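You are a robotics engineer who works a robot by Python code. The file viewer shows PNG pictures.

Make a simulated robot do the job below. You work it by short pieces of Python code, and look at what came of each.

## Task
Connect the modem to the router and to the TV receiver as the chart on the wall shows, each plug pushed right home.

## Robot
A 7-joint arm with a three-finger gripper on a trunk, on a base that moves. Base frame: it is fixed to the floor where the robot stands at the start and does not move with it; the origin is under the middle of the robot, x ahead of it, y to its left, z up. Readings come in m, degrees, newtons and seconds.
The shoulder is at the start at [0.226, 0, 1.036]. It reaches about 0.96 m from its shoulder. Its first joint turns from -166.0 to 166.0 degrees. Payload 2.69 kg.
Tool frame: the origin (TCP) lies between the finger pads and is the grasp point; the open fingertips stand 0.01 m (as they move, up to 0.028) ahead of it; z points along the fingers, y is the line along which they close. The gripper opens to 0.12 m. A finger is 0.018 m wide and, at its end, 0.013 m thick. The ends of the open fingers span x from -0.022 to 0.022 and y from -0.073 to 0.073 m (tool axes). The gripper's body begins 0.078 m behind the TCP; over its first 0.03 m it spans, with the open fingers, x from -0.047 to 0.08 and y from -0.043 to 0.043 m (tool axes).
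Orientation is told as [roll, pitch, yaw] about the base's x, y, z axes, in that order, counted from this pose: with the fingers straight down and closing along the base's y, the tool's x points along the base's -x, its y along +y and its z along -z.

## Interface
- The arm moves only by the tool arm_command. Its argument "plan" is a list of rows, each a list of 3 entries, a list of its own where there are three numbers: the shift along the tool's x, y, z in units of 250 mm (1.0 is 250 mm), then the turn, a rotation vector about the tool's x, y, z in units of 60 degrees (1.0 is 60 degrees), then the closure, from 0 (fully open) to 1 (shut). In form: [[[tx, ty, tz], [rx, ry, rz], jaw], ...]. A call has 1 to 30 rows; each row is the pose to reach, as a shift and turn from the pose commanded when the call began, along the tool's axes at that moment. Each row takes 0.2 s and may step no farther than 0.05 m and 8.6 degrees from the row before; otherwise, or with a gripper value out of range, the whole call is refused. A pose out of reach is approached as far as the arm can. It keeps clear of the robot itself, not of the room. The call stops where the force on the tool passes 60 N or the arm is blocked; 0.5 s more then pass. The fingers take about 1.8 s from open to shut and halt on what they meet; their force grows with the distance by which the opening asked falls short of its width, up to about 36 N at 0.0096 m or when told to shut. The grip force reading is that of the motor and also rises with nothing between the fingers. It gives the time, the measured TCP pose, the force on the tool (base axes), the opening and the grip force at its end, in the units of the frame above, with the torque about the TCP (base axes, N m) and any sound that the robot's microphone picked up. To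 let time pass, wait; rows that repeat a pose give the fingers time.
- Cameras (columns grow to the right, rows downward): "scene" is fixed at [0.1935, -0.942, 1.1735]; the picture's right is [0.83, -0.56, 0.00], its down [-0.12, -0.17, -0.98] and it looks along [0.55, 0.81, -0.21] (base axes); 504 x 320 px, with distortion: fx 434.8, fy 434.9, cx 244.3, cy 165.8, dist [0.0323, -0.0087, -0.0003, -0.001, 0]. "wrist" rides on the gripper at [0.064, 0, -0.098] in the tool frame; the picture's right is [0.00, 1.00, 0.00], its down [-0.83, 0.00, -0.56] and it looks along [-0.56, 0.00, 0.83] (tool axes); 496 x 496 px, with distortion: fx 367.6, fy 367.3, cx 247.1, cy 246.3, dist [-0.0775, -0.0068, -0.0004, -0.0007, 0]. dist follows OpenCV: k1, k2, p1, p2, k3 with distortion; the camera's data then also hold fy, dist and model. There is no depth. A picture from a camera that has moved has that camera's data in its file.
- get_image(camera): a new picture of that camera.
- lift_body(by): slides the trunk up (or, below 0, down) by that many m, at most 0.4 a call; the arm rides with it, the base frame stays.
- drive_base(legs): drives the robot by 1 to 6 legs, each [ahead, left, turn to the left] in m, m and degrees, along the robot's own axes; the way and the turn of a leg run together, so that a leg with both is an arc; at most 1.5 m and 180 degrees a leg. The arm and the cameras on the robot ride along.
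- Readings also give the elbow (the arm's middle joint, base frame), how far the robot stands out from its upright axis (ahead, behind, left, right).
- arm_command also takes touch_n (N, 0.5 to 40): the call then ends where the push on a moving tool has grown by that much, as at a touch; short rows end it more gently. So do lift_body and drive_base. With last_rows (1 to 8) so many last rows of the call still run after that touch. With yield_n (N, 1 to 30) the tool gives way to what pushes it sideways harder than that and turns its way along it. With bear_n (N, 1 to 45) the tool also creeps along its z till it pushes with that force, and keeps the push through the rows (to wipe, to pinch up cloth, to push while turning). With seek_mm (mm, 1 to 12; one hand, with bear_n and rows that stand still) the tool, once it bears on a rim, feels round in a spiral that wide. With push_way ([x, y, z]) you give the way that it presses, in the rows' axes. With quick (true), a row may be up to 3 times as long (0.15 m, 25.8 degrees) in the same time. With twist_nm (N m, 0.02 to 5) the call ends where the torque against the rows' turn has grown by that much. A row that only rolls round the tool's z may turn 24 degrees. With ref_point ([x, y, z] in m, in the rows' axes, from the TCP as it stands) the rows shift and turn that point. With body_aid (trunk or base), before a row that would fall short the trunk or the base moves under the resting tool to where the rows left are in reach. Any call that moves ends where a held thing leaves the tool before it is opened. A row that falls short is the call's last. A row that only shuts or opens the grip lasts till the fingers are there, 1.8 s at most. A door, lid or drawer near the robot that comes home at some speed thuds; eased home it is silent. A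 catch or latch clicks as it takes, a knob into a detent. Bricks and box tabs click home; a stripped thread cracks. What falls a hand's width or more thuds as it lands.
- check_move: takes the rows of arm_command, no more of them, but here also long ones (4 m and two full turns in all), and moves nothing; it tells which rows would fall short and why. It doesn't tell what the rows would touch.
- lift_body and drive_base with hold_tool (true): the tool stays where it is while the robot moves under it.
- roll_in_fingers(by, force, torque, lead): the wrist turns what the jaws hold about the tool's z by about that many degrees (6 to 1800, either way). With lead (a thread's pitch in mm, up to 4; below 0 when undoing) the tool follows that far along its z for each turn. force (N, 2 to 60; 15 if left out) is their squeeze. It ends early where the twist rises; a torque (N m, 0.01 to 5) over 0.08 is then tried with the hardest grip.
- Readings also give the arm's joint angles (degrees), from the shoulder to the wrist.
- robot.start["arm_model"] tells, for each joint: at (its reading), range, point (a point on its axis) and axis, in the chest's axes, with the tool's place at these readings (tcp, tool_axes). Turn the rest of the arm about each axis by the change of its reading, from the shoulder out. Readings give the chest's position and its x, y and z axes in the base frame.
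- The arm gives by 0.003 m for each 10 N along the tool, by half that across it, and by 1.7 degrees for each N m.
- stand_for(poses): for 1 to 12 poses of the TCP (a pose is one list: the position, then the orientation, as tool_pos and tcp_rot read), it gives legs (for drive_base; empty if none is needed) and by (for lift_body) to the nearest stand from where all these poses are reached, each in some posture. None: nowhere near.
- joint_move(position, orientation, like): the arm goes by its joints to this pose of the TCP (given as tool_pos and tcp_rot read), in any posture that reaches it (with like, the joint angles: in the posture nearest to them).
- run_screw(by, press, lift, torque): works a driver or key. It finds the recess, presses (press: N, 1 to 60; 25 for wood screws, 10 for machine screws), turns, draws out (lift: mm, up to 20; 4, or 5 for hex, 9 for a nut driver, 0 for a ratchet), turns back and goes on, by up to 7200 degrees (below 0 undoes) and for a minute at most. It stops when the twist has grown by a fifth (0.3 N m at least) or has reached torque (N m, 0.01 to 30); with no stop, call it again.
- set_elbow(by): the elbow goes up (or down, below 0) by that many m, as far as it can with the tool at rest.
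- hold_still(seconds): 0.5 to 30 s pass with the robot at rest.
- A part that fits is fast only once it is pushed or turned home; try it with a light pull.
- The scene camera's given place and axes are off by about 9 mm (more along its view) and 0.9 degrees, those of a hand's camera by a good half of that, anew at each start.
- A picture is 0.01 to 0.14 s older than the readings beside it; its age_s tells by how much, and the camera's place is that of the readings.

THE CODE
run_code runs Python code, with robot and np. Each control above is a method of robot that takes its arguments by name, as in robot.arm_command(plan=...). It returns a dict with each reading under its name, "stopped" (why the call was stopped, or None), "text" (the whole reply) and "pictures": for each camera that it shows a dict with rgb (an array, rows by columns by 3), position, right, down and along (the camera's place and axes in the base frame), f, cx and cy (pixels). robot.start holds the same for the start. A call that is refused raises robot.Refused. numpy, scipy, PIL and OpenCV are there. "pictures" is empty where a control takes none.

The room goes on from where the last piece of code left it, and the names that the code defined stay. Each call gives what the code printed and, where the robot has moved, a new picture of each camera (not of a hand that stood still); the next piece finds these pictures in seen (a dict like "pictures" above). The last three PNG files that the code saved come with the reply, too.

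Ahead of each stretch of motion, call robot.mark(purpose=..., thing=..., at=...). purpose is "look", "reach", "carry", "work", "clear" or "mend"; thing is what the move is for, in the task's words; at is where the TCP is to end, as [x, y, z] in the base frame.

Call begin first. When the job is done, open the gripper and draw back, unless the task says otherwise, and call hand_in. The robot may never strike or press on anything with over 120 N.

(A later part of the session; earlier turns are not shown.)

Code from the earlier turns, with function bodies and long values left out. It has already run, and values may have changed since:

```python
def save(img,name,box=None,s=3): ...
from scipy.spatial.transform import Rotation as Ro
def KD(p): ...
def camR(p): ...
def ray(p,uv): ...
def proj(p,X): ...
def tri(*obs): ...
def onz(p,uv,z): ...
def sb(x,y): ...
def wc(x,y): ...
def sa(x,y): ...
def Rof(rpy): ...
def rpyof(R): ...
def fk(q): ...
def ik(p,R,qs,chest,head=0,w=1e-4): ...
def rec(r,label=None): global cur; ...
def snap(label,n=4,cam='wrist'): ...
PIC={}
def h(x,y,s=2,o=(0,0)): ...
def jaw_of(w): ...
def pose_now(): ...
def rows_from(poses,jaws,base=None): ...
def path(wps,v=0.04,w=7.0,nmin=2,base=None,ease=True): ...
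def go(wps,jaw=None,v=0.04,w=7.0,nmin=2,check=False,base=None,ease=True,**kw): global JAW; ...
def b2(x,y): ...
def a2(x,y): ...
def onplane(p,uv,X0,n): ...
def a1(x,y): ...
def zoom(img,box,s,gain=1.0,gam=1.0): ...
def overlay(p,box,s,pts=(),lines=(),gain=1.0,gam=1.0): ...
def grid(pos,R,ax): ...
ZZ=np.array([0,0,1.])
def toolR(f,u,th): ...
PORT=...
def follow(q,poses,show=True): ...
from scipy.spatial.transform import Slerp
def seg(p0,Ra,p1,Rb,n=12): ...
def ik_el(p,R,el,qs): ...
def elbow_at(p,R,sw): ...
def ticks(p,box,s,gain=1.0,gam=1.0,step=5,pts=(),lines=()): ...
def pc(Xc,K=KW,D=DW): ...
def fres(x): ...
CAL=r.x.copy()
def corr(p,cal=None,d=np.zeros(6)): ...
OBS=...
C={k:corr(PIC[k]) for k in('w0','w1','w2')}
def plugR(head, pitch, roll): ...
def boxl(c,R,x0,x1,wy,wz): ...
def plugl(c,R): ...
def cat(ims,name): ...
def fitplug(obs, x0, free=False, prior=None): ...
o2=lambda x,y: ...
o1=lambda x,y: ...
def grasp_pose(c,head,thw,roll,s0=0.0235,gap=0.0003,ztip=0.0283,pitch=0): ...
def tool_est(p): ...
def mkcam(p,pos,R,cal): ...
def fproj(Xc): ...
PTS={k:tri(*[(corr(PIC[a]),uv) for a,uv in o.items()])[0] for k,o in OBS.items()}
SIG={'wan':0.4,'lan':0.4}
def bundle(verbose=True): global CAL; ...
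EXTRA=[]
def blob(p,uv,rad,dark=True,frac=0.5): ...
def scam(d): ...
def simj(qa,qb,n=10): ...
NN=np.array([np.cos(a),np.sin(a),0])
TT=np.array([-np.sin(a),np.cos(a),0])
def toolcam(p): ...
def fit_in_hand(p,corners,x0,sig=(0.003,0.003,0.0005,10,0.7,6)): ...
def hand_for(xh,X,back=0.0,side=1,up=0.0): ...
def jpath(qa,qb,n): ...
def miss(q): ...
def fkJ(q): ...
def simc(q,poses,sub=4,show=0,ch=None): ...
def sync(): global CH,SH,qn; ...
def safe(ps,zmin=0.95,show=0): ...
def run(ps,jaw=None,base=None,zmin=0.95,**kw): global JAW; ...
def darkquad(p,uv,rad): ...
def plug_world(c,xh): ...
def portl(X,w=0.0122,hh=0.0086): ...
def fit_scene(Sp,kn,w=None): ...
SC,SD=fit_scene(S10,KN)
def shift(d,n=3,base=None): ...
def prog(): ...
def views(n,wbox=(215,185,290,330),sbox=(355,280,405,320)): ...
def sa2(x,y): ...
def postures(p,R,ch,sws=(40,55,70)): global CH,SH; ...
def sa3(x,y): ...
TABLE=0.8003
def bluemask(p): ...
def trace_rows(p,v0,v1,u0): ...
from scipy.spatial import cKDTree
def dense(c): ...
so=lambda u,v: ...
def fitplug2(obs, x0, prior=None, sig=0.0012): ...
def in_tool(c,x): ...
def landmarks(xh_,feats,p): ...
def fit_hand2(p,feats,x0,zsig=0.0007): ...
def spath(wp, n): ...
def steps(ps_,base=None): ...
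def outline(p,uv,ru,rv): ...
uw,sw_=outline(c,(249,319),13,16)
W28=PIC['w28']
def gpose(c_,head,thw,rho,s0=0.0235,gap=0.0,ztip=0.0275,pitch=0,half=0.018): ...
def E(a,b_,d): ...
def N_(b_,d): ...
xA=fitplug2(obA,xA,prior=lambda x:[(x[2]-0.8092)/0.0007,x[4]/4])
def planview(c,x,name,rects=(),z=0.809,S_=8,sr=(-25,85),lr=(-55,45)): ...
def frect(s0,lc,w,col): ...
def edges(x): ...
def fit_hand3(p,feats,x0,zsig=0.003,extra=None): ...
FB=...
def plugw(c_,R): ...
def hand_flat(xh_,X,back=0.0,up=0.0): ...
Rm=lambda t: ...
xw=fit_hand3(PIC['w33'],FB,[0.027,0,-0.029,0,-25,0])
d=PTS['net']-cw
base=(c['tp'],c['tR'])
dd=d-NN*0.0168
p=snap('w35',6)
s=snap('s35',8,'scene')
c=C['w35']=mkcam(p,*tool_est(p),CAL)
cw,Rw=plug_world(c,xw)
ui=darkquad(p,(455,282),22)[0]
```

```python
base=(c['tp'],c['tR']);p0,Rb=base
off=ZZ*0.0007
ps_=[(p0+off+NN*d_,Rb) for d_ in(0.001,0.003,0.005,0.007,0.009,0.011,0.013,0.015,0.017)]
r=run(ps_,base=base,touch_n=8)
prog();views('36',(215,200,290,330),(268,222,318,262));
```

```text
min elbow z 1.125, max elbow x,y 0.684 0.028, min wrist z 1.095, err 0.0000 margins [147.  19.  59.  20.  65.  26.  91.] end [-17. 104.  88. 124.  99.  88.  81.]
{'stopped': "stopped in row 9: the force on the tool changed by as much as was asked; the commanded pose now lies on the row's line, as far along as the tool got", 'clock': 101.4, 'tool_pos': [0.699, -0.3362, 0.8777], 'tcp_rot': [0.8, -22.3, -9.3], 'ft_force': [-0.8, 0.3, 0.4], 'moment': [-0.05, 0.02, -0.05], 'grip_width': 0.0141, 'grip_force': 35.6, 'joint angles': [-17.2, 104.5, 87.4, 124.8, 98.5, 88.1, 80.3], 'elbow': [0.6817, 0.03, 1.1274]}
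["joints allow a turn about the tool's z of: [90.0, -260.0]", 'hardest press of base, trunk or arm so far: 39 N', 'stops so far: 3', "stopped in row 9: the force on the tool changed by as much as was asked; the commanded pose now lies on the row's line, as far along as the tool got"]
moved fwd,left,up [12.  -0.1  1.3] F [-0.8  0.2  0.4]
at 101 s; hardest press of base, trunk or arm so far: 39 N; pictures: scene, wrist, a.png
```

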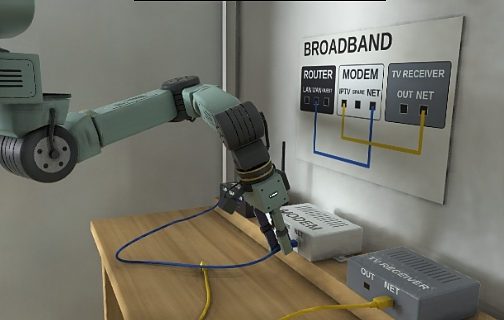

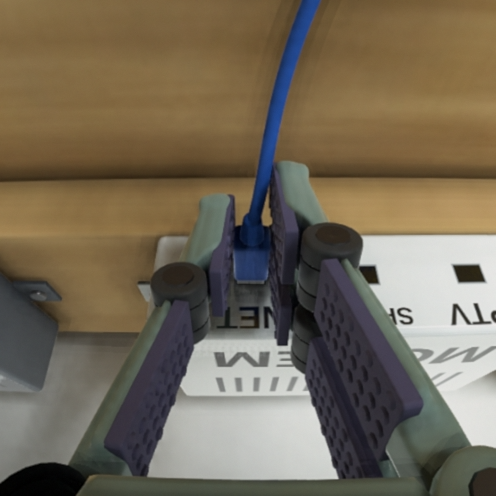

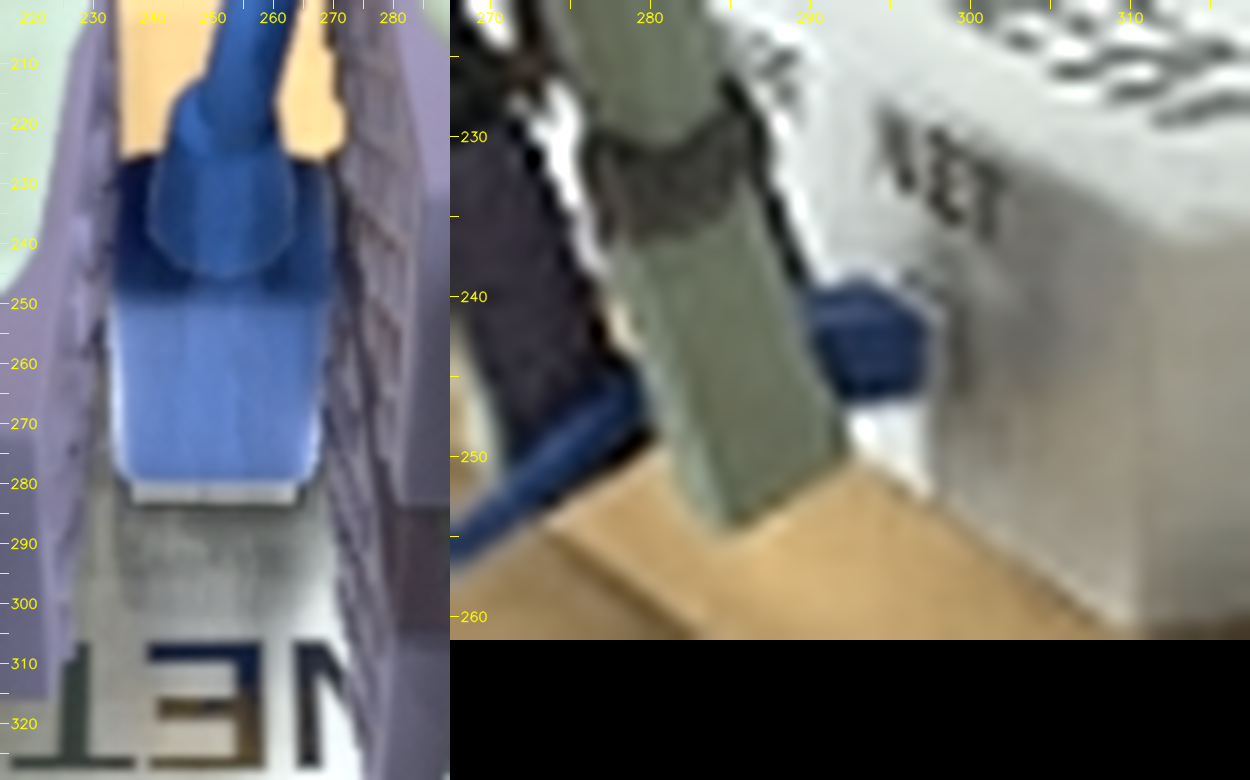

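```python
pp,Rb=pose_now()
r=rec(robot.arm_command(plan=[[[0,0,0],[0,0,0],1.0]]*6,bear_n=22,push_way=(Rb.T@NN).tolist()))
prog();views('37',(215,200,290,330),(268,222,318,262));
```

```text
{'stopped': None, 'clock': 102.7, 'tool_pos': [0.703, -0.337, 0.8782], 'tcp_rot': [0.8, -21.7, -9.1], 'ft_force': [-22.1, 5.1, 0.4], 'moment': [0.08, 0.29, 0.13], 'grip_width': 0.0141, 'grip_force': 36.3, 'joint angles': [-17.2, 104.4, 87.6, 123.4, 98.0, 87.8, 81.5], 'elbow': [0.6802, 0.0268, 1.1285]}
['mean force: [-13.3, 3.03, 0.06]', "joints allow a turn about the tool's z of: [90.0, -260.0]", 'heard: snap', 'hardest press of base, trunk or arm so far: 39 N', 'stops so far: 3']
moved fwd,left,up [16.1 -0.3  1.8] F [-13.6   0.9   0.1]
at 103 s; hardest press of base, trunk or arm so far: 39 N; pictures: scene, wrist, a.png
```

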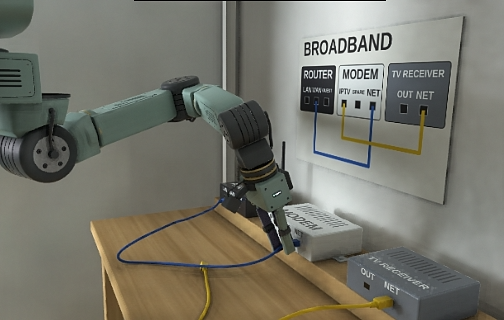

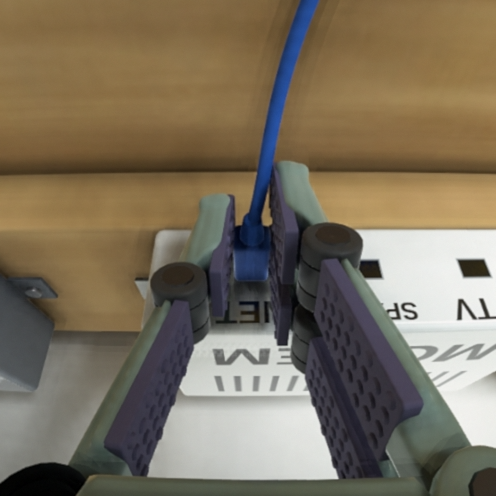

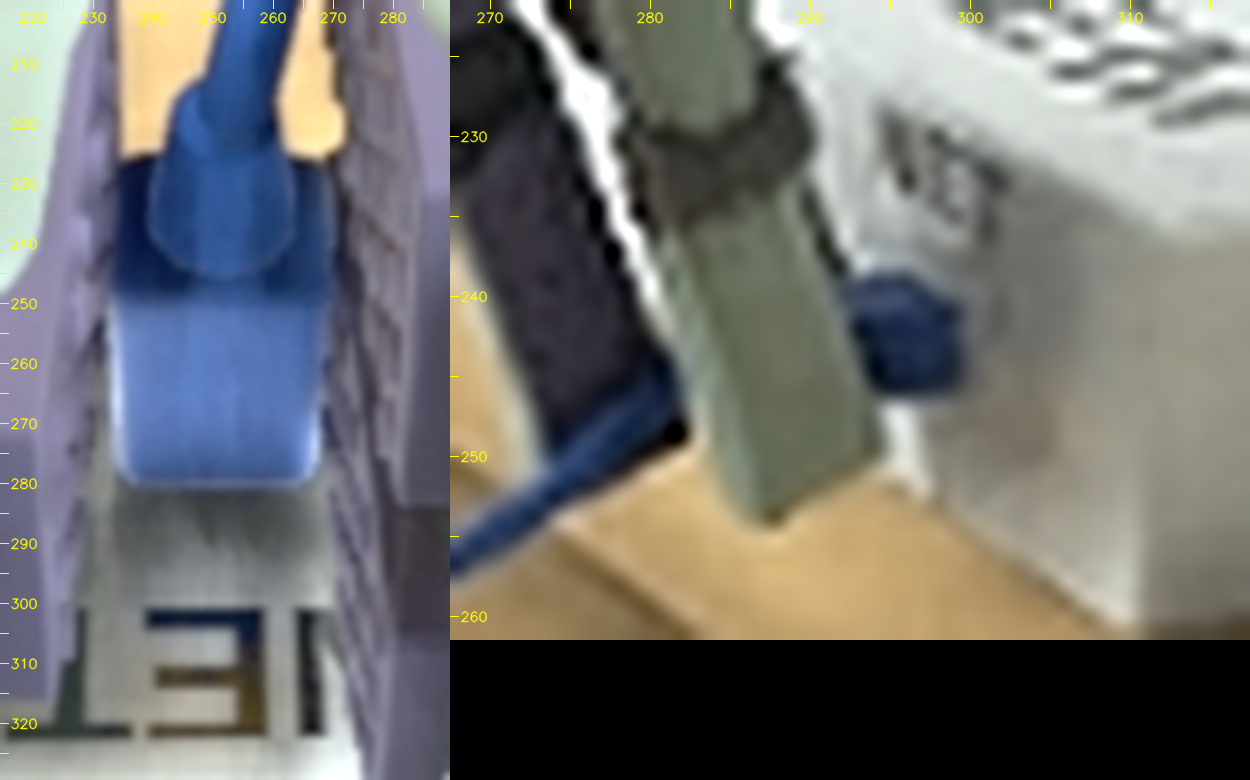

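```python
pp,Rb=pose_now()
r=rec(robot.arm_command(plan=[[[0,0,0],[0,0,0],1.0]]*6,bear_n=4,push_way=(-Rb.T@NN).tolist()))
prog();views('38',(215,200,290,330),(268,222,318,262));
s=snap('s38',12,'scene');cat([ticks(s,(100,190,310,320),4,1.3,0.9,step=10),ticks(s,(185,248,225,288),12,1.3,0.9)],'b.png')
```

```text
{'stopped': None, 'clock': 104.1, 'tool_pos': [0.7021, -0.336, 0.8771], 'tcp_rot': [0.6, -22.9, -8.9], 'ft_force': [5.5, -0.8, -1.0], 'moment': [-0.01, -0.11, -0.07], 'grip_width': 0.0141, 'grip_force': 36.6, 'joint angles': [-17.3, 104.7, 87.8, 124.8, 99.2, 87.8, 79.8], 'elbow': [0.6836, 0.0285, 1.1258]}
['mean force: [1.18, -1.13, -0.06]', "joints allow a turn about the tool's z of: [90.0, -260.0]", 'hardest press of base, trunk or arm so far: 39 N', 'stops so far: 3']
moved fwd,left,up [15.1  0.6  0.7] F [ 1.3 -0.9 -0.1]
at 104 s; hardest press of base, trunk or arm so far: 39 N; pictures: scene, wrist, a.png, b.png
```

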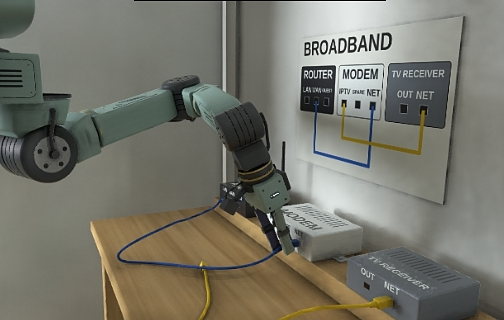

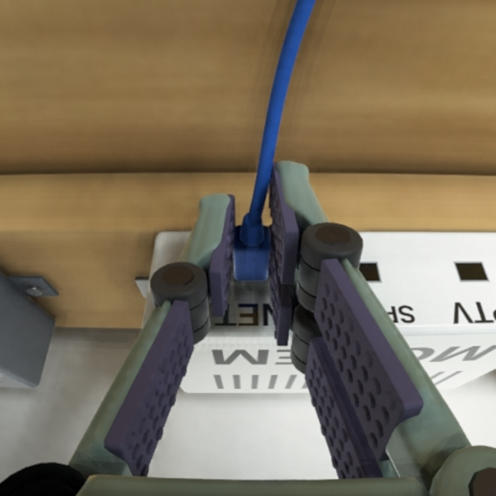

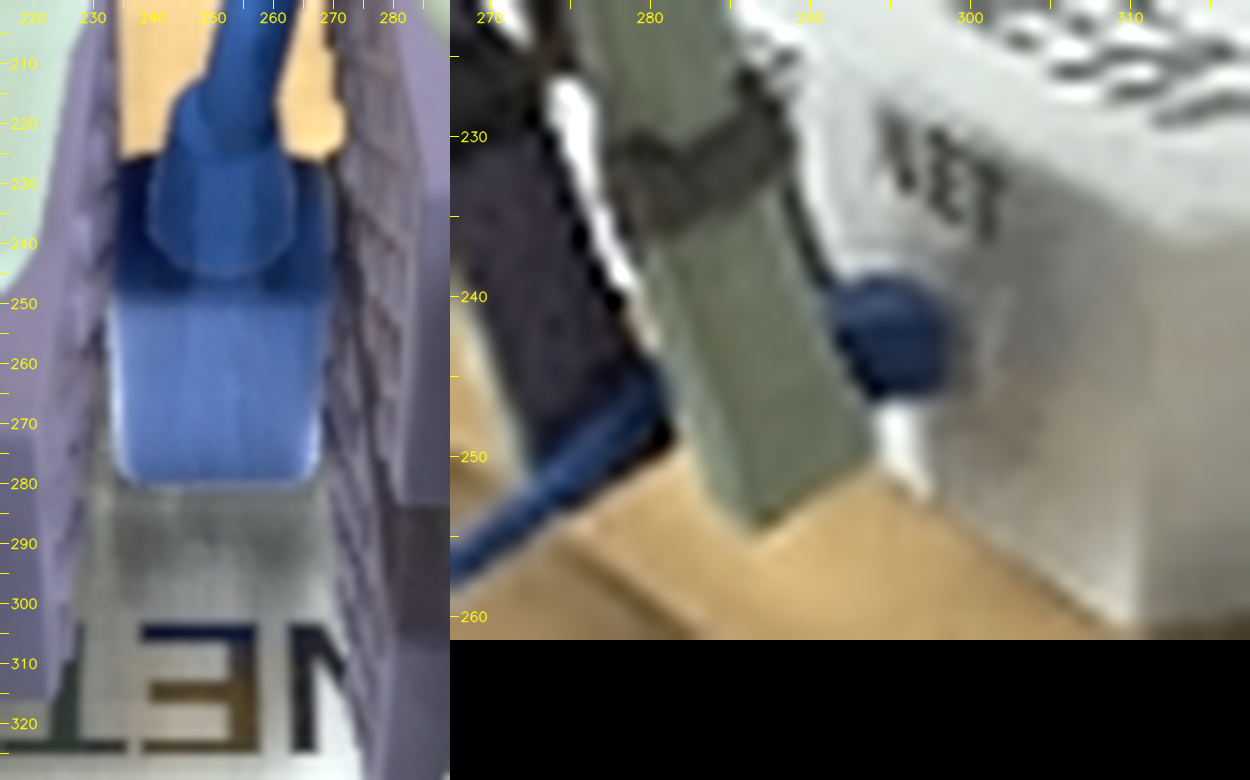

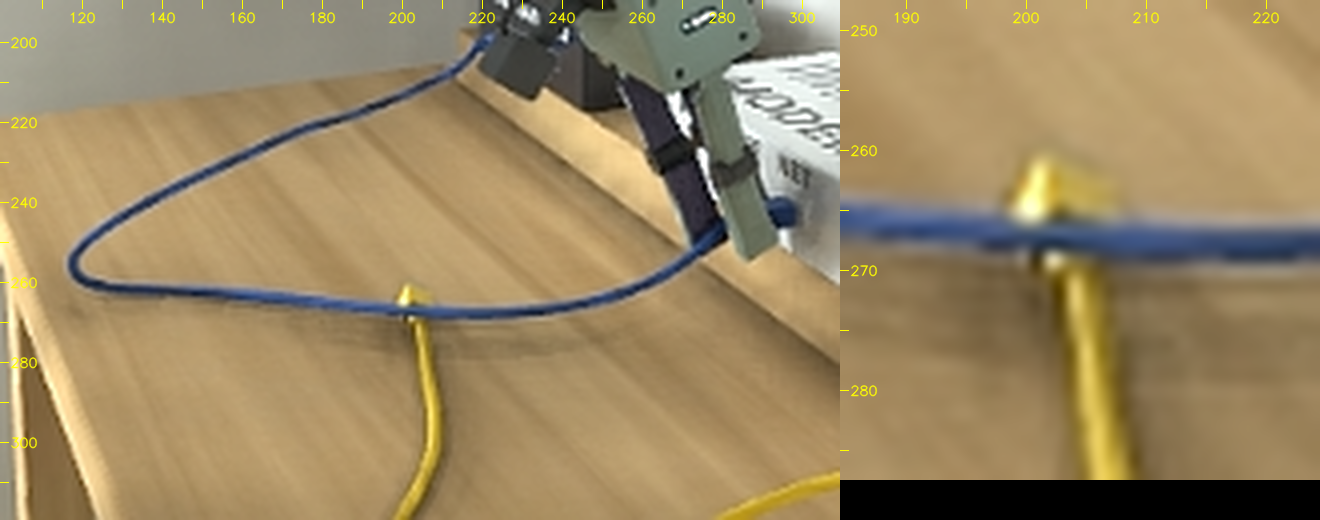

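```python
c33=mkcam(PIC['w33'],*tool_est(PIC['w33']),CAL)
obA=[(c33,E(0,-1,1),(205.5,135)),(c33,E(0,1,1),(191.5,119.5)),(c33,E(0,-1,-1),(234,148)),(c33,E(1,1,1),(158,181)),(c33,E(1,-1,1),(169,200)),(c33,E(1,-1,-1),(197,204))]
xA=fitplug2(obA,xA,prior=lambda x:[(x[2]-0.8085)/0.0007,x[4]/4])
print(onz(SC,so(203,267),0.812))
Pg,Rg=gpose(xA[:3],xA[3],8,-18);Ph=Pg-Rg[:,2]*0.09;print(Pg,Ph,rpyof(Rg))
pp,Rb=pose_now();a_=pp+NN*0.0022
sl=Slerp([0,1],Ro.from_matrix([Rb,Rg]));Rm=lambda t:sl(t).as_matrix()
ps_=[(a_,Rb),(a_,Rb)]+spath([(a_,Rb),(a_-Rb[:,2]*0.04,Rb),(np.array([0.655,-0.305,0.935]),Rm(0.35)),(Ph,Rg)],15)
steps(ps_)
robot.mark(purpose='clear',thing='blue cable plug in modem NET',at=(a_-Rb[:,2]*0.04).round(4).tolist())
assert safe(ps_,0.98)
r=run(ps_[:5],jaw=[1.0]+[jaw_of(0.028)]*4,zmin=0.98)
robot.mark(purpose='reach',thing='yellow cable plug',at=Pg.round(4).tolist())
r=run(ps_[5:],zmin=0.98)
p=snap('w39',6);c=C['w39']=mkcam(p,*tool_est(p),CAL);s=snap('s39',10,'scene')
ticks(p,(160,70,340,260),5,1.2,0.9,lines=edges(xA) if False else ()).save('a.png')
```

```text
[ 0.593  -0.2212  0.8076 66.1935 -7.178  65.277 ] [-0.1  1.9 -1.1 -0.4  1.4 -0.7 -1.9 -1.  -0.5 -1.6  2.4  1.9 -1.3 -1.8]
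[ 0.5854 -0.2407  0.812 ]
[ 0.5895 -0.2495  0.833 ] [ 0.6096 -0.2721  0.9177] [18.1653 -7.6061 63.7067]
max step 0.027 7.0
min elbow z 1.127, max elbow x,y 0.683 0.030, min wrist z 1.094, err 0.0000 margins [146.  13.  59.  22.  65.  14.  92.] end [-18. 110.  86. 115.  56.  98.  18.]
min elbow z 1.127, max elbow x,y 0.683 0.030, min wrist z 1.094, err 0.0000 margins [146.  16.  59.  22.  65.  22.  92.] end [-16. 108.  82. 124.  90.  93.  74.]
{'stopped': None, 'clock': 105.9, 'tool_pos': [0.6768, -0.3302, 0.9258], 'tcp_rot': [1.3, -20.4, -2.6], 'ft_force': [1.0, 0.4, 0.7], 'moment': [0.06, 0.02, 0.05], 'grip_width': 0.0278, 'grip_force': 0.1, 'joint angles': [-16.4, 108.7, 81.4, 123.9, 89.0, 93.3, 74.0], 'elbow': [0.6761, 0.0199, 1.1562]}
["joints allow a turn about the tool's z of: [90.0, -240.0]", 'hardest press of base, trunk or arm so far: 39 N', 'stops so far: 3']
min elbow z 1.160, max elbow x,y 0.674 0.030, min wrist z 1.139, err 0.0000 margins [146.  13.  61.  24.  78.  14. 103.] end [-18. 110.  86. 115.  56.  98.  18.]
{'stopped': None, 'clock': 108.8, 'tool_pos': [0.6091, -0.2729, 0.9168], 'tcp_rot': [18.2, -7.8, 63.8], 'ft_force': [-0.2, 0.0, 0.4], 'moment': [0.03, 0.01, -0.04], 'grip_width': 0.0278, 'grip_force': 0.1, 'joint angles': [-18.0, 109.9, 86.4, 115.1, 55.7, 97.9, 17.8], 'elbow': [0.6734, 0.0309, 1.1593]}
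["joints allow a turn about the tool's z of: [160.0, -190.0]", 'hardest press of base, trunk or arm so far: 39 N', 'stops so far: 3']
at 109 s; hardest press of base, trunk or arm so far: 39 N; pictures: scene, wrist, a.png
```

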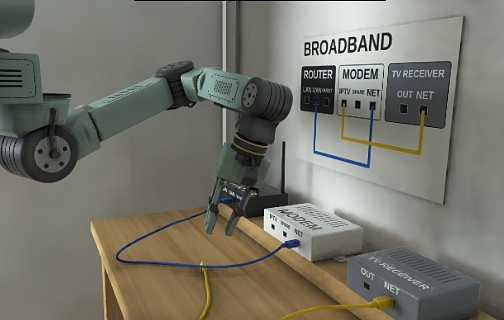

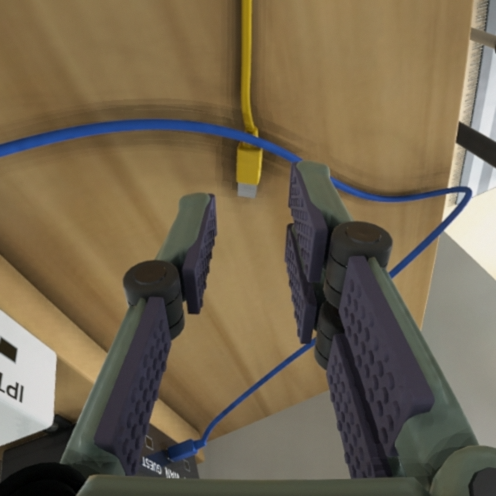

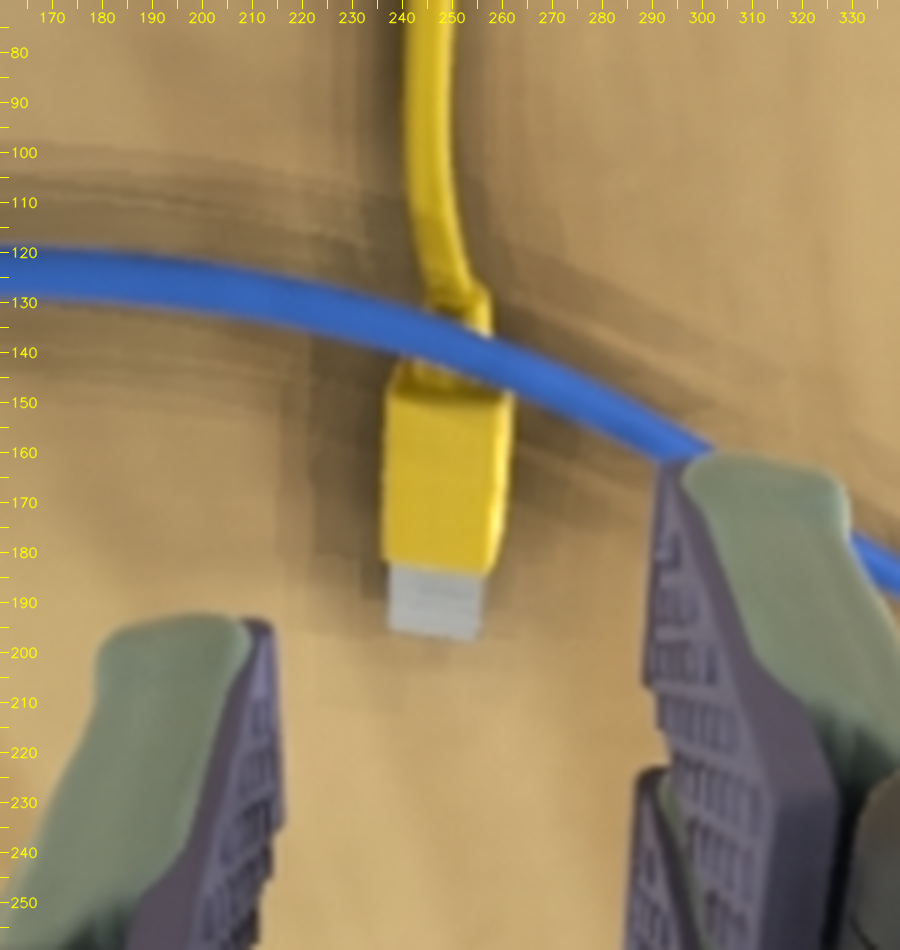

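```python
W39=PIC['w39'];S39=dict(SC,rgb=PIC['s39']['rgb'])
def trace_cols(p,u0,u1,v0,step=1,rad=8):
    m=bluemask(p);out=[];v=v0
    for u in range(u0,u1,step):
        lo=int(round(v))-rad;sg=np.clip(m[lo:lo+2*rad+1,u]-5,0,None)
        if sg.sum()<20: continue
        v=lo+(sg*np.arange(2*rad+1)).sum()/sg.sum();out.append((u,v))
    return out
cw_=trace_cols(W39,20,292,146,rad=11)+trace_cols(W39,336,400,184,rad=8)
cs_=[so(*uv) for uv in trace_cols(S39,135,272,261,rad=4)]
tS=cKDTree(dense(cs_))
obA=[(c,E(0,-1,-1),(236.2,182.3)),(c,E(0,-1,1),(257.3,184.7)),(c,E(1,-1,-1),(237.2,148.5)),(c,E(1,-1,1),(259.5,150)),(c,E(0,1,1),(260.3,173)),(c,N_(-1,-1),(237,196.2)),(c,N_(-1,1),(255.3,197.7))]
obA33=[(c33,E(0,-1,1),(205.5,135)),(c33,E(0,1,1),(191.5,119.5)),(c33,E(0,-1,-1),(234,148)),(c33,E(1,1,1),(158,181)),(c33,E(1,-1,1),(169,200)),(c33,E(1,-1,-1),(197,204))]
xA=fitplug2(obA+obA33,xA,prior=lambda x:[(x[2]-0.8085)/0.001,x[4]/5],sig=0.002)
Rp=plugR(xA[3],0,0);BL=[]
for uv in cw_[::14]:
    zs=np.arange(0.8,0.86,0.0005);Xs=np.array([onz(c,uv,z) for z in zs]);d_=tS.query(proj(S39,Xs))[0];i=d_.argmin();L=Rp.T@(Xs[i]-xA[:3]);BL.append(Xs[i])
    print('s %.1f left %.1f h %.1f'%(-L[0]*1e3,L[1]*1e3,(Xs[i][2]-TABLE)*1e3),round(d_[i],1))
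overlay(c,(215,110,285,210),9,(),edges(xA)).save('a.png')
```

```text
[ 0.5953 -0.2222  0.8093 66.2956 -6.4824 65.2106 -0.0023  0.0009 -0.002 ] [ 0.9 -0.2 -0.2 -0.5  0.2  0.2 -0.1  1.6 -2.2  1.8  1.1 -2.1  0.5 -1.2
 -0.3  2.6 -1.1 -0.2  1.2 -0.5 -1.5 -1.5 -0.4 -1.9  2.4  1.3 -1.1  0.4
 -1.   0.8 -1.3]
s 54.4 left -110.6 h 37.2 0.1
s 54.1 left -105.1 h 35.2 0.1
s 53.8 left -99.5 h 33.2 0.1
s 53.4 left -93.8 h 31.2 0.0
s 53.1 left -87.8 h 29.7 0.1
s 52.7 left -81.8 h 28.2 0.0
s 52.0 left -75.7 h 26.7 0.1
s 51.4 left -69.3 h 25.7 0.1
s 50.6 left -62.9 h 24.7 0.0
s 49.6 left -56.4 h 23.7 0.1
s 48.3 left -49.7 h 22.7 0.1
s 46.8 left -42.9 h 22.2 0.1
s 44.8 left -35.8 h 21.2 0.1
s 42.7 left -28.7 h 20.7 0.1
s 39.9 left -21.1 h 19.7 0.1
s 36.8 left -13.5 h 19.2 0.1
s 33.0 left -5.3 h 18.2 0.1
s 28.2 left 3.3 h 17.2 0.1
s 22.8 left 12.4 h 16.2 0.0
s 16.1 left 22.3 h 14.7 0.1
s -22.2 left 73.7 h 6.7 0.1
s -31.2 left 88.2 h 5.2 0.0
s -38.6 left 103.3 h 3.7 0.1
s -43.7 left 118.0 h 3.2 0.1
at 109 s; hardest press of base, trunk or arm so far: 39 N; pictures: a.png
```

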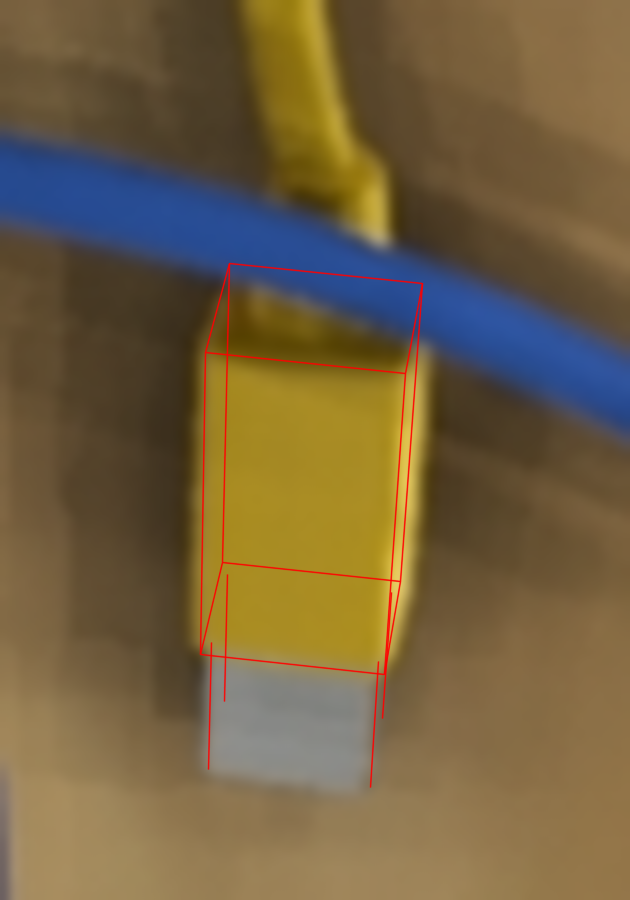

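```python
Rp=plugR(xA[3],0,0)
Pg,Rg=gpose(xA[:3],xA[3],8,-8,s0=0.0235,gap=0.001,pitch=0)
Pd=Pg+Rp[:,0]*0.040
base=(c['tp'],c['tR']);print(Pg,rpyof(Rg),in_tool(dict(tp=Pg,tR=Rg),xA))
def cable_clear(P,R,w):
    B=np.array(BL);t=np.linspace(0,len(B)-1,500);B=np.c_[[np.interp(t,np.arange(len(B)),B[:,i]) for i in range(3)]].T
    L=(B-P)@R;out=[]
    for x0,x1_,y0,y1 in[(0.004,0.022,w/2,w/2+0.016),(-0.009,0.009,-w/2-0.016,-w/2)]:
        d=np.c_[np.maximum(0,np.maximum(x0-L[:,0],L[:,0]-x1_)),np.maximum(0,np.maximum(y0-L[:,1],L[:,1]-y1)),np.maximum(0,L[:,2]-0.0275)]
        out.append(round(np.linalg.norm(d,axis=1).min()-0.0026,4))
    return out
print([cable_clear(Pd+ZZ*z,Rg,0.024) for z in(0.025,0.015,0.01,0.005,0)])
robot.mark(purpose='reach',thing='yellow cable plug',at=Pg.round(4).tolist())
ps_=spath([base,(Pd+ZZ*0.025,Rg)],6);steps(ps_,base)
r=run(ps_,jaw=jaw_of(0.024),base=base)
p=snap('w40',6);c=C['w40']=mkcam(p,*tool_est(p),CAL)
b=(170,20,330,220)
cat([ticks(p,b,4,1.2,0.9),overlay(c,b,4,(),edges(xA)+[BL],1.2,0.9)],'a.png')
```

```text
[ 0.5872 -0.2485  0.832 ] [ 8.0776 -7.9216 65.1751] [  0.0239   0.      -0.0265  -0.9296 -14.4181  73.3916]
[[np.float64(0.0152), np.float64(0.0368)], [np.float64(0.0061), np.float64(0.0355)], [np.float64(0.0027), np.float64(0.0352)], [np.float64(0.0021), np.float64(0.035)], [np.float64(0.0021), np.float64(0.0347)]]
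max step 0.017 2.0
min elbow z 1.149, max elbow x,y 0.671 0.100, min wrist z 1.088, err 0.0000 margins [134.  14.  58.  15.  95.  18. 155.] end [-30. 108.  89. 132.  69.  88.  14.]
{'stopped': None, 'clock': 110.5, 'tool_pos': [0.601, -0.211, 0.858], 'tcp_rot': [7.8, -7.7, 65.2], 'ft_force': [-0.3, -0.2, -0.7], 'moment': [0.03, 0.01, 0.03], 'grip_width': 0.024, 'grip_force': 0.0, 'joint angles': [-30.6, 108.4, 88.3, 132.8, 69.5, 88.2, 13.9], 'elbow': [0.6527, 0.1001, 1.1511]}
["joints allow a turn about the tool's z of: [160.0, -190.0]", 'hardest press of base, trunk or arm so far: 39 N', 'stops so far: 3']
at 110 s; hardest press of base, trunk or arm so far: 39 N; pictures: scene, wrist, a.png
```

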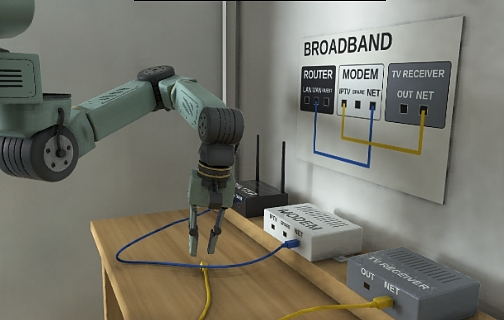

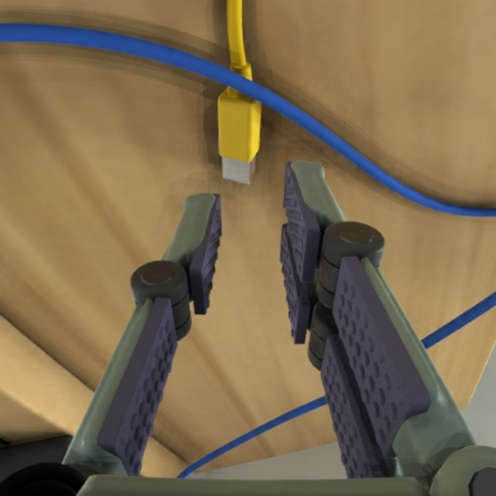

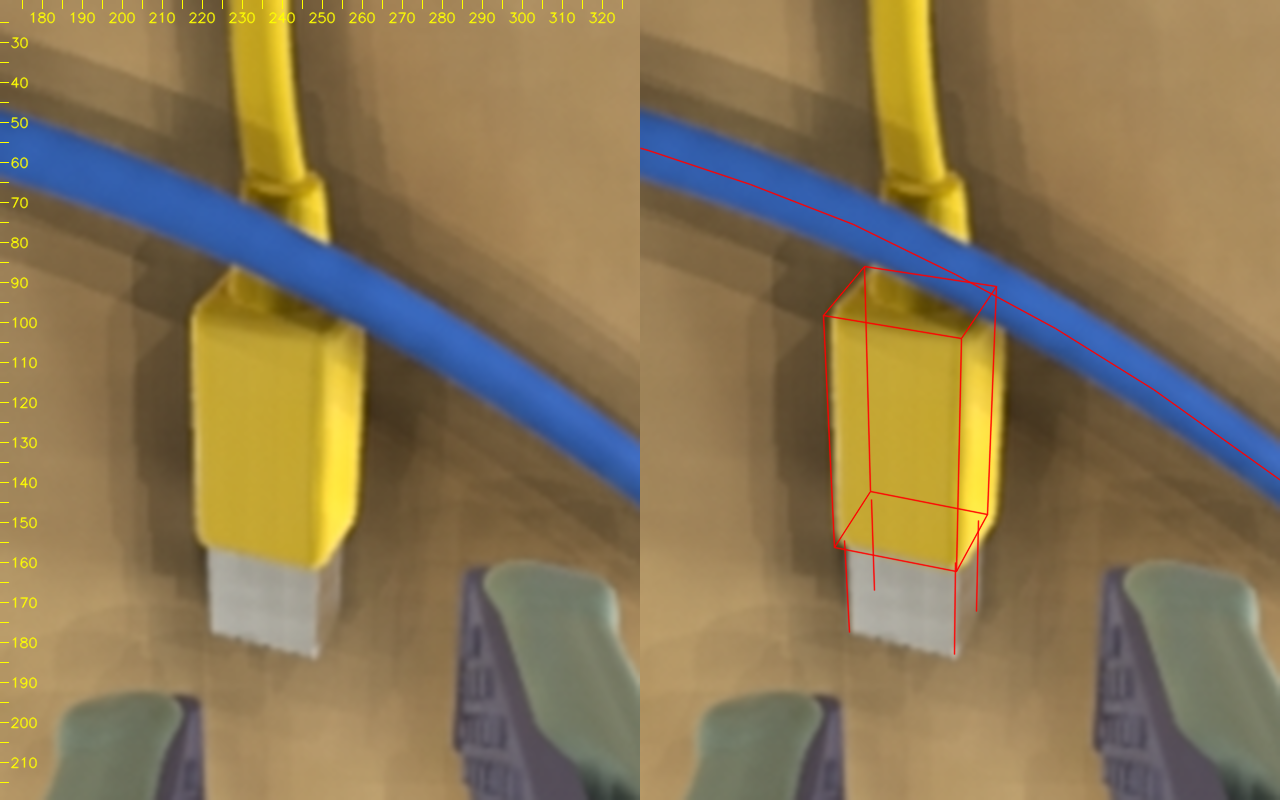

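```python
ob40=[(c,E(0,-1,-1),(218.5,156)),(c,E(0,-1,1),(249,162)),(c,E(1,-1,-1),(217.2,98.5)),(c,E(1,-1,1),(250.3,103.5)),(c,E(0,1,1),(258.7,149)),(c,N_(-1,-1),(222,177.7)),(c,N_(-1,1),(249,184))]
ob39=[(C['w39'],l,uv) for _,l,uv in obA]
xA=fitplug2(ob40+ob39,xA,prior=lambda x:[(x[2]-0.8087)/0.001,x[4]/6])
Rp=plugR(xA[3],0,0);base=(c['tp'],c['tR']);Rg=c['tR']
Pg,_=gpose(xA[:3],xA[3],8,-8,s0=0.0242,gap=0.0008,pitch=0)
Pd=Pg+Rp[:,0]*0.040;print(in_tool(dict(tp=Pg,tR=Rg),xA),Pd-base[0])
ps_=[(Pd+ZZ*z+Rp[:,0]*f,Rg) for z,f in[(0.018,0.001),(0.011,0.001),(0.006,0.0005),(0.002,-0.001),(0.0003,-0.004),(0,-0.009),(0,-0.014),(0,-0.019),(0,-0.024),(0,-0.029),(0,-0.034),(0,-0.038),(0,-0.040)]]
r=run(ps_,base=base,touch_n=4)
p=snap('w41',6);c=C['w41']=mkcam(p,*tool_est(p),CAL)
b=(160,110,320,310)
cat([ticks(p,b,4,1.3,0.85),overlay(c,b,4,(),edges(xA),1.3,0.85)],'a.png')
```

```text
[ 0.595  -0.2217  0.8091 65.9874 -5.1746 63.6511  0.0003 -0.0006  0.0006] [ 1.1  0.3  0.5  1.  -1.  -1.1  0.6  0.3 -1.7 -0.2  1.   0.2 -0.7 -0.5
  0.8 -0.4 -0.4 -0.2  0.  -0.9 -0.4  0.8 -1.6  2.6  1.1 -1.7  0.5 -0.4
  0.2 -0.5  0.5  0.4 -0.9]
[  0.0247   0.      -0.0265  -0.955  -12.8396  71.5117] [ 0.0017 -0.0013 -0.0253]
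min elbow z 1.137, max elbow x,y 0.673 0.101, min wrist z 1.063, err 0.0000 margins [134.  16.  54.  14.  91.  27. 158.] end [-22. 107.  93. 131.  72.  86.   8.]
{'stopped': "stopped in row 8: the force on the tool changed by as much as was asked; the commanded pose now lies on the row's line, as far along as the tool got", 'clock': 112.7, 'tool_pos': [0.6004, -0.22, 0.8316], 'tcp_rot': [7.8, -7.7, 65.2], 'ft_force': [0.5, -1.0, -0.3], 'moment': [0.03, -0.03, -0.01], 'grip_width': 0.024, 'grip_force': 0.1, 'joint angles': [-28.0, 106.7, 92.4, 132.4, 73.0, 86.2, 12.4], 'elbow': [0.6599, 0.0885, 1.1374]}
["joints allow a turn about the tool's z of: [160.0, -190.0]", 'hardest press of base, trunk or arm so far: 39 N', 'stops so far: 3', "stopped in row 8: the force on the tool changed by as much as was asked; the commanded pose now lies on the row's line, as far along as the tool got"]
at 113 s; hardest press of base, trunk or arm so far: 39 N; pictures: scene, wrist, a.png
```

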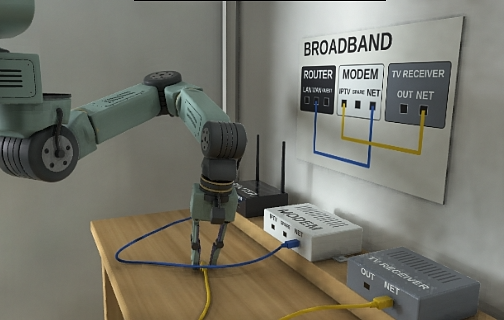

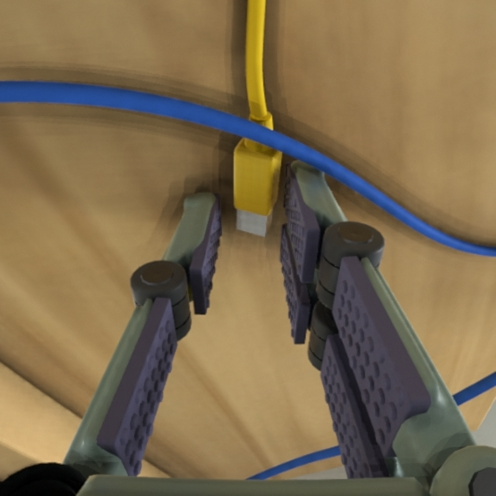

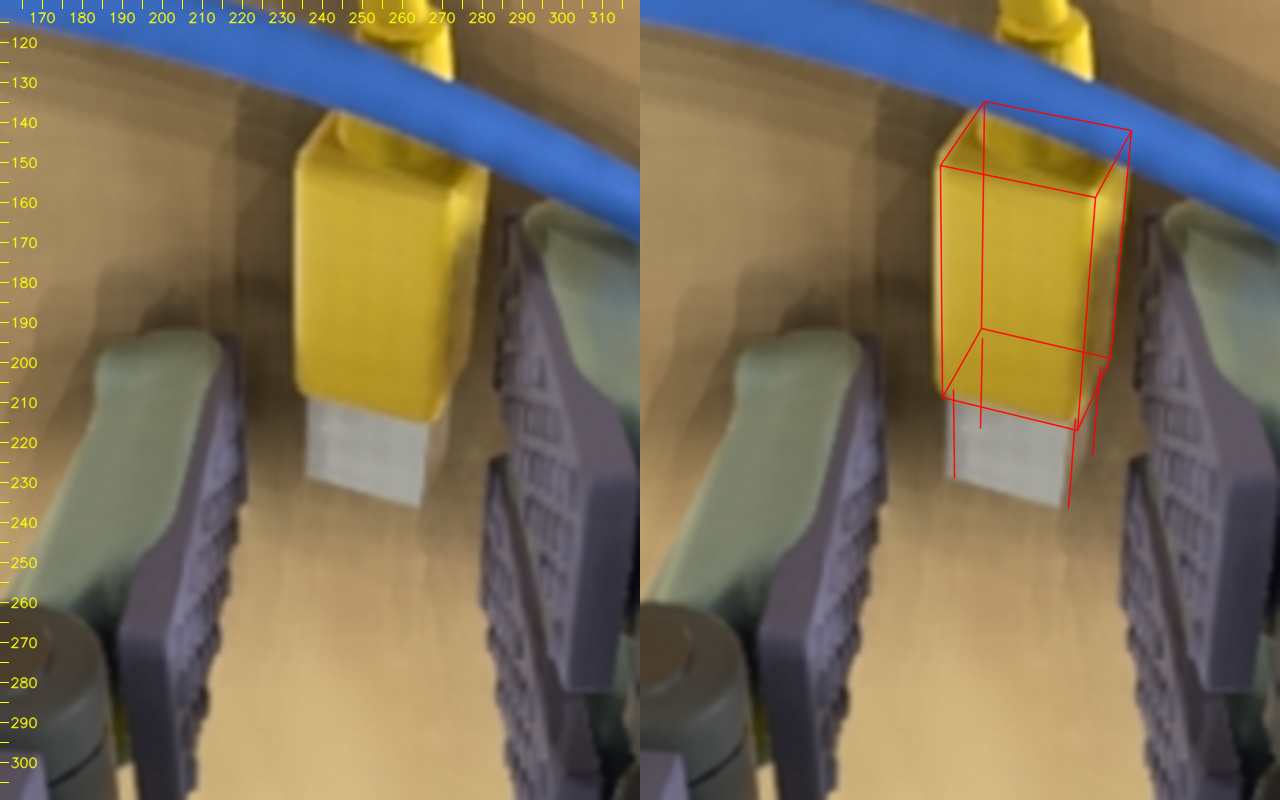

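```python
xi=in_tool(c,xA);print(xi)
base=(c['tp'],c['tR']);Rg=c['tR']
Pg=xA[:3]-Rg@np.array([-0.0247,0.0004,0.0265]);dz=0.0012
tgt=Pg.copy();tgt[2]=base[0][2]+dz;dd=tgt-base[0];print(dd,dd@Rp[:,0],dd@Rp[:,1])
fw=dd@Rp[:,0];lt=dd@Rp[:,1]
ps_=[(base[0]+Rp[:,0]*fw*t+Rp[:,1]*lt*min(1,t*5)+ZZ*dz,Rg) for t in(0.08,0.22,0.38,0.54,0.7,0.84,0.95,1)]
r=run(ps_,base=base,touch_n=4)
p=snap('w42',6);c=C['w42']=mkcam(p,*tool_est(p),CAL)
cat([ticks(p,b,4,1.3,0.85),overlay(c,b,4,(),edges(xA),1.3,0.85)],'a.png')
```

```text
[ -0.0074   0.0018  -0.0224  -0.9561 -12.8508  71.5185]
[-0.0144 -0.0291  0.0012] -0.032402421309434444 0.0012801193139288388
min elbow z 1.138, max elbow x,y 0.673 0.088, min wrist z 1.064, err 0.0000 margins [136.  17.  54.  15.  91.  29. 160.] end [-22. 107.  93. 131.  72.  86.   8.]
{'stopped': None, 'clock': 114.7, 'tool_pos': [0.5873, -0.2487, 0.8321], 'tcp_rot': [7.9, -7.8, 65.1], 'ft_force': [0.8, 0.7, 1.1], 'moment': [-0.01, 0.0, -0.01], 'grip_width': 0.024, 'grip_force': 0.0, 'joint angles': [-22.2, 106.8, 92.8, 130.9, 72.1, 85.8, 8.3], 'elbow': [0.6727, 0.056, 1.1372]}
["joints allow a turn about the tool's z of: [170.0, -180.0]", 'hardest press of base, trunk or arm so far: 39 N', 'stops so far: 3']
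at 115 s; hardest press of base, trunk or arm so far: 39 N; pictures: scene, wrist, a.png
```

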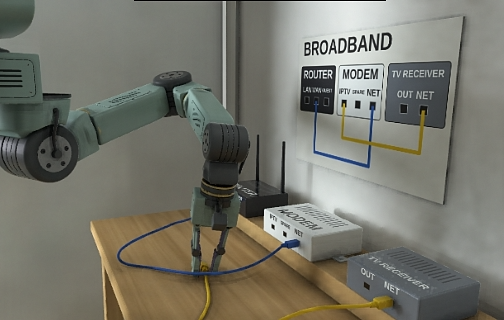

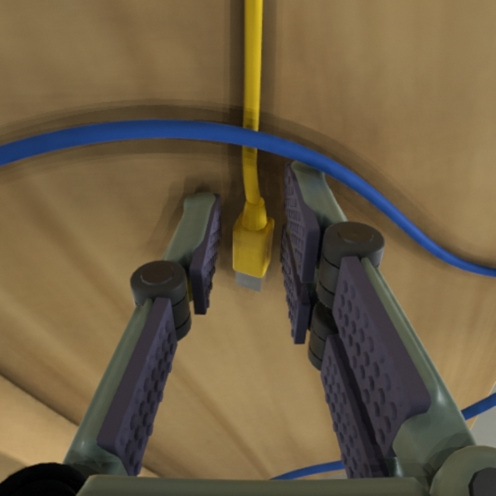

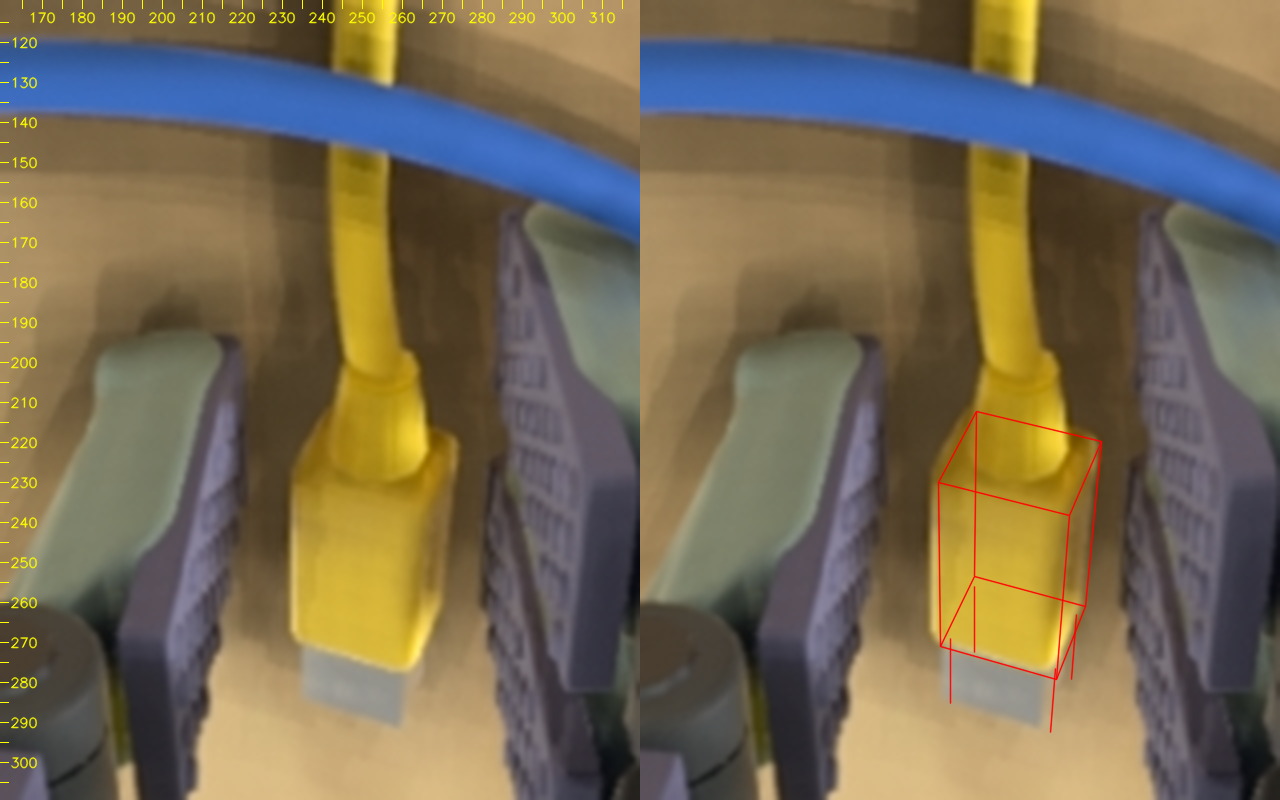

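```python
JAW=1.0
r=rec(robot.arm_command(plan=[[[0,0,0],[0,0,0],1.0]]))
p=snap('w43',6);c=C['w43']=mkcam(p,*tool_est(p),CAL)
ticks(p,(205,170,300,305),8,1.3,0.85).save('a.png')
```

```text
{'stopped': None, 'clock': 115.5, 'tool_pos': [0.5873, -0.2487, 0.832], 'tcp_rot': [7.9, -7.8, 65.1], 'ft_force': [0.2, -0.1, 0.1], 'moment': [0.02, 0.0, -0.03], 'grip_width': 0.0142, 'grip_force': 32.5, 'joint angles': [-22.2, 106.8, 92.8, 130.9, 72.2, 85.8, 8.3], 'elbow': [0.6727, 0.056, 1.1372]}
['mean force: [-0.14, 0.27, 0.11]', "joints allow a turn about the tool's z of: [170.0, -180.0]", 'hardest press of base, trunk or arm so far: 39 N', 'stops so far: 3']
at 115 s; hardest press of base, trunk or arm so far: 39 N; pictures: scene, wrist, a.png
```

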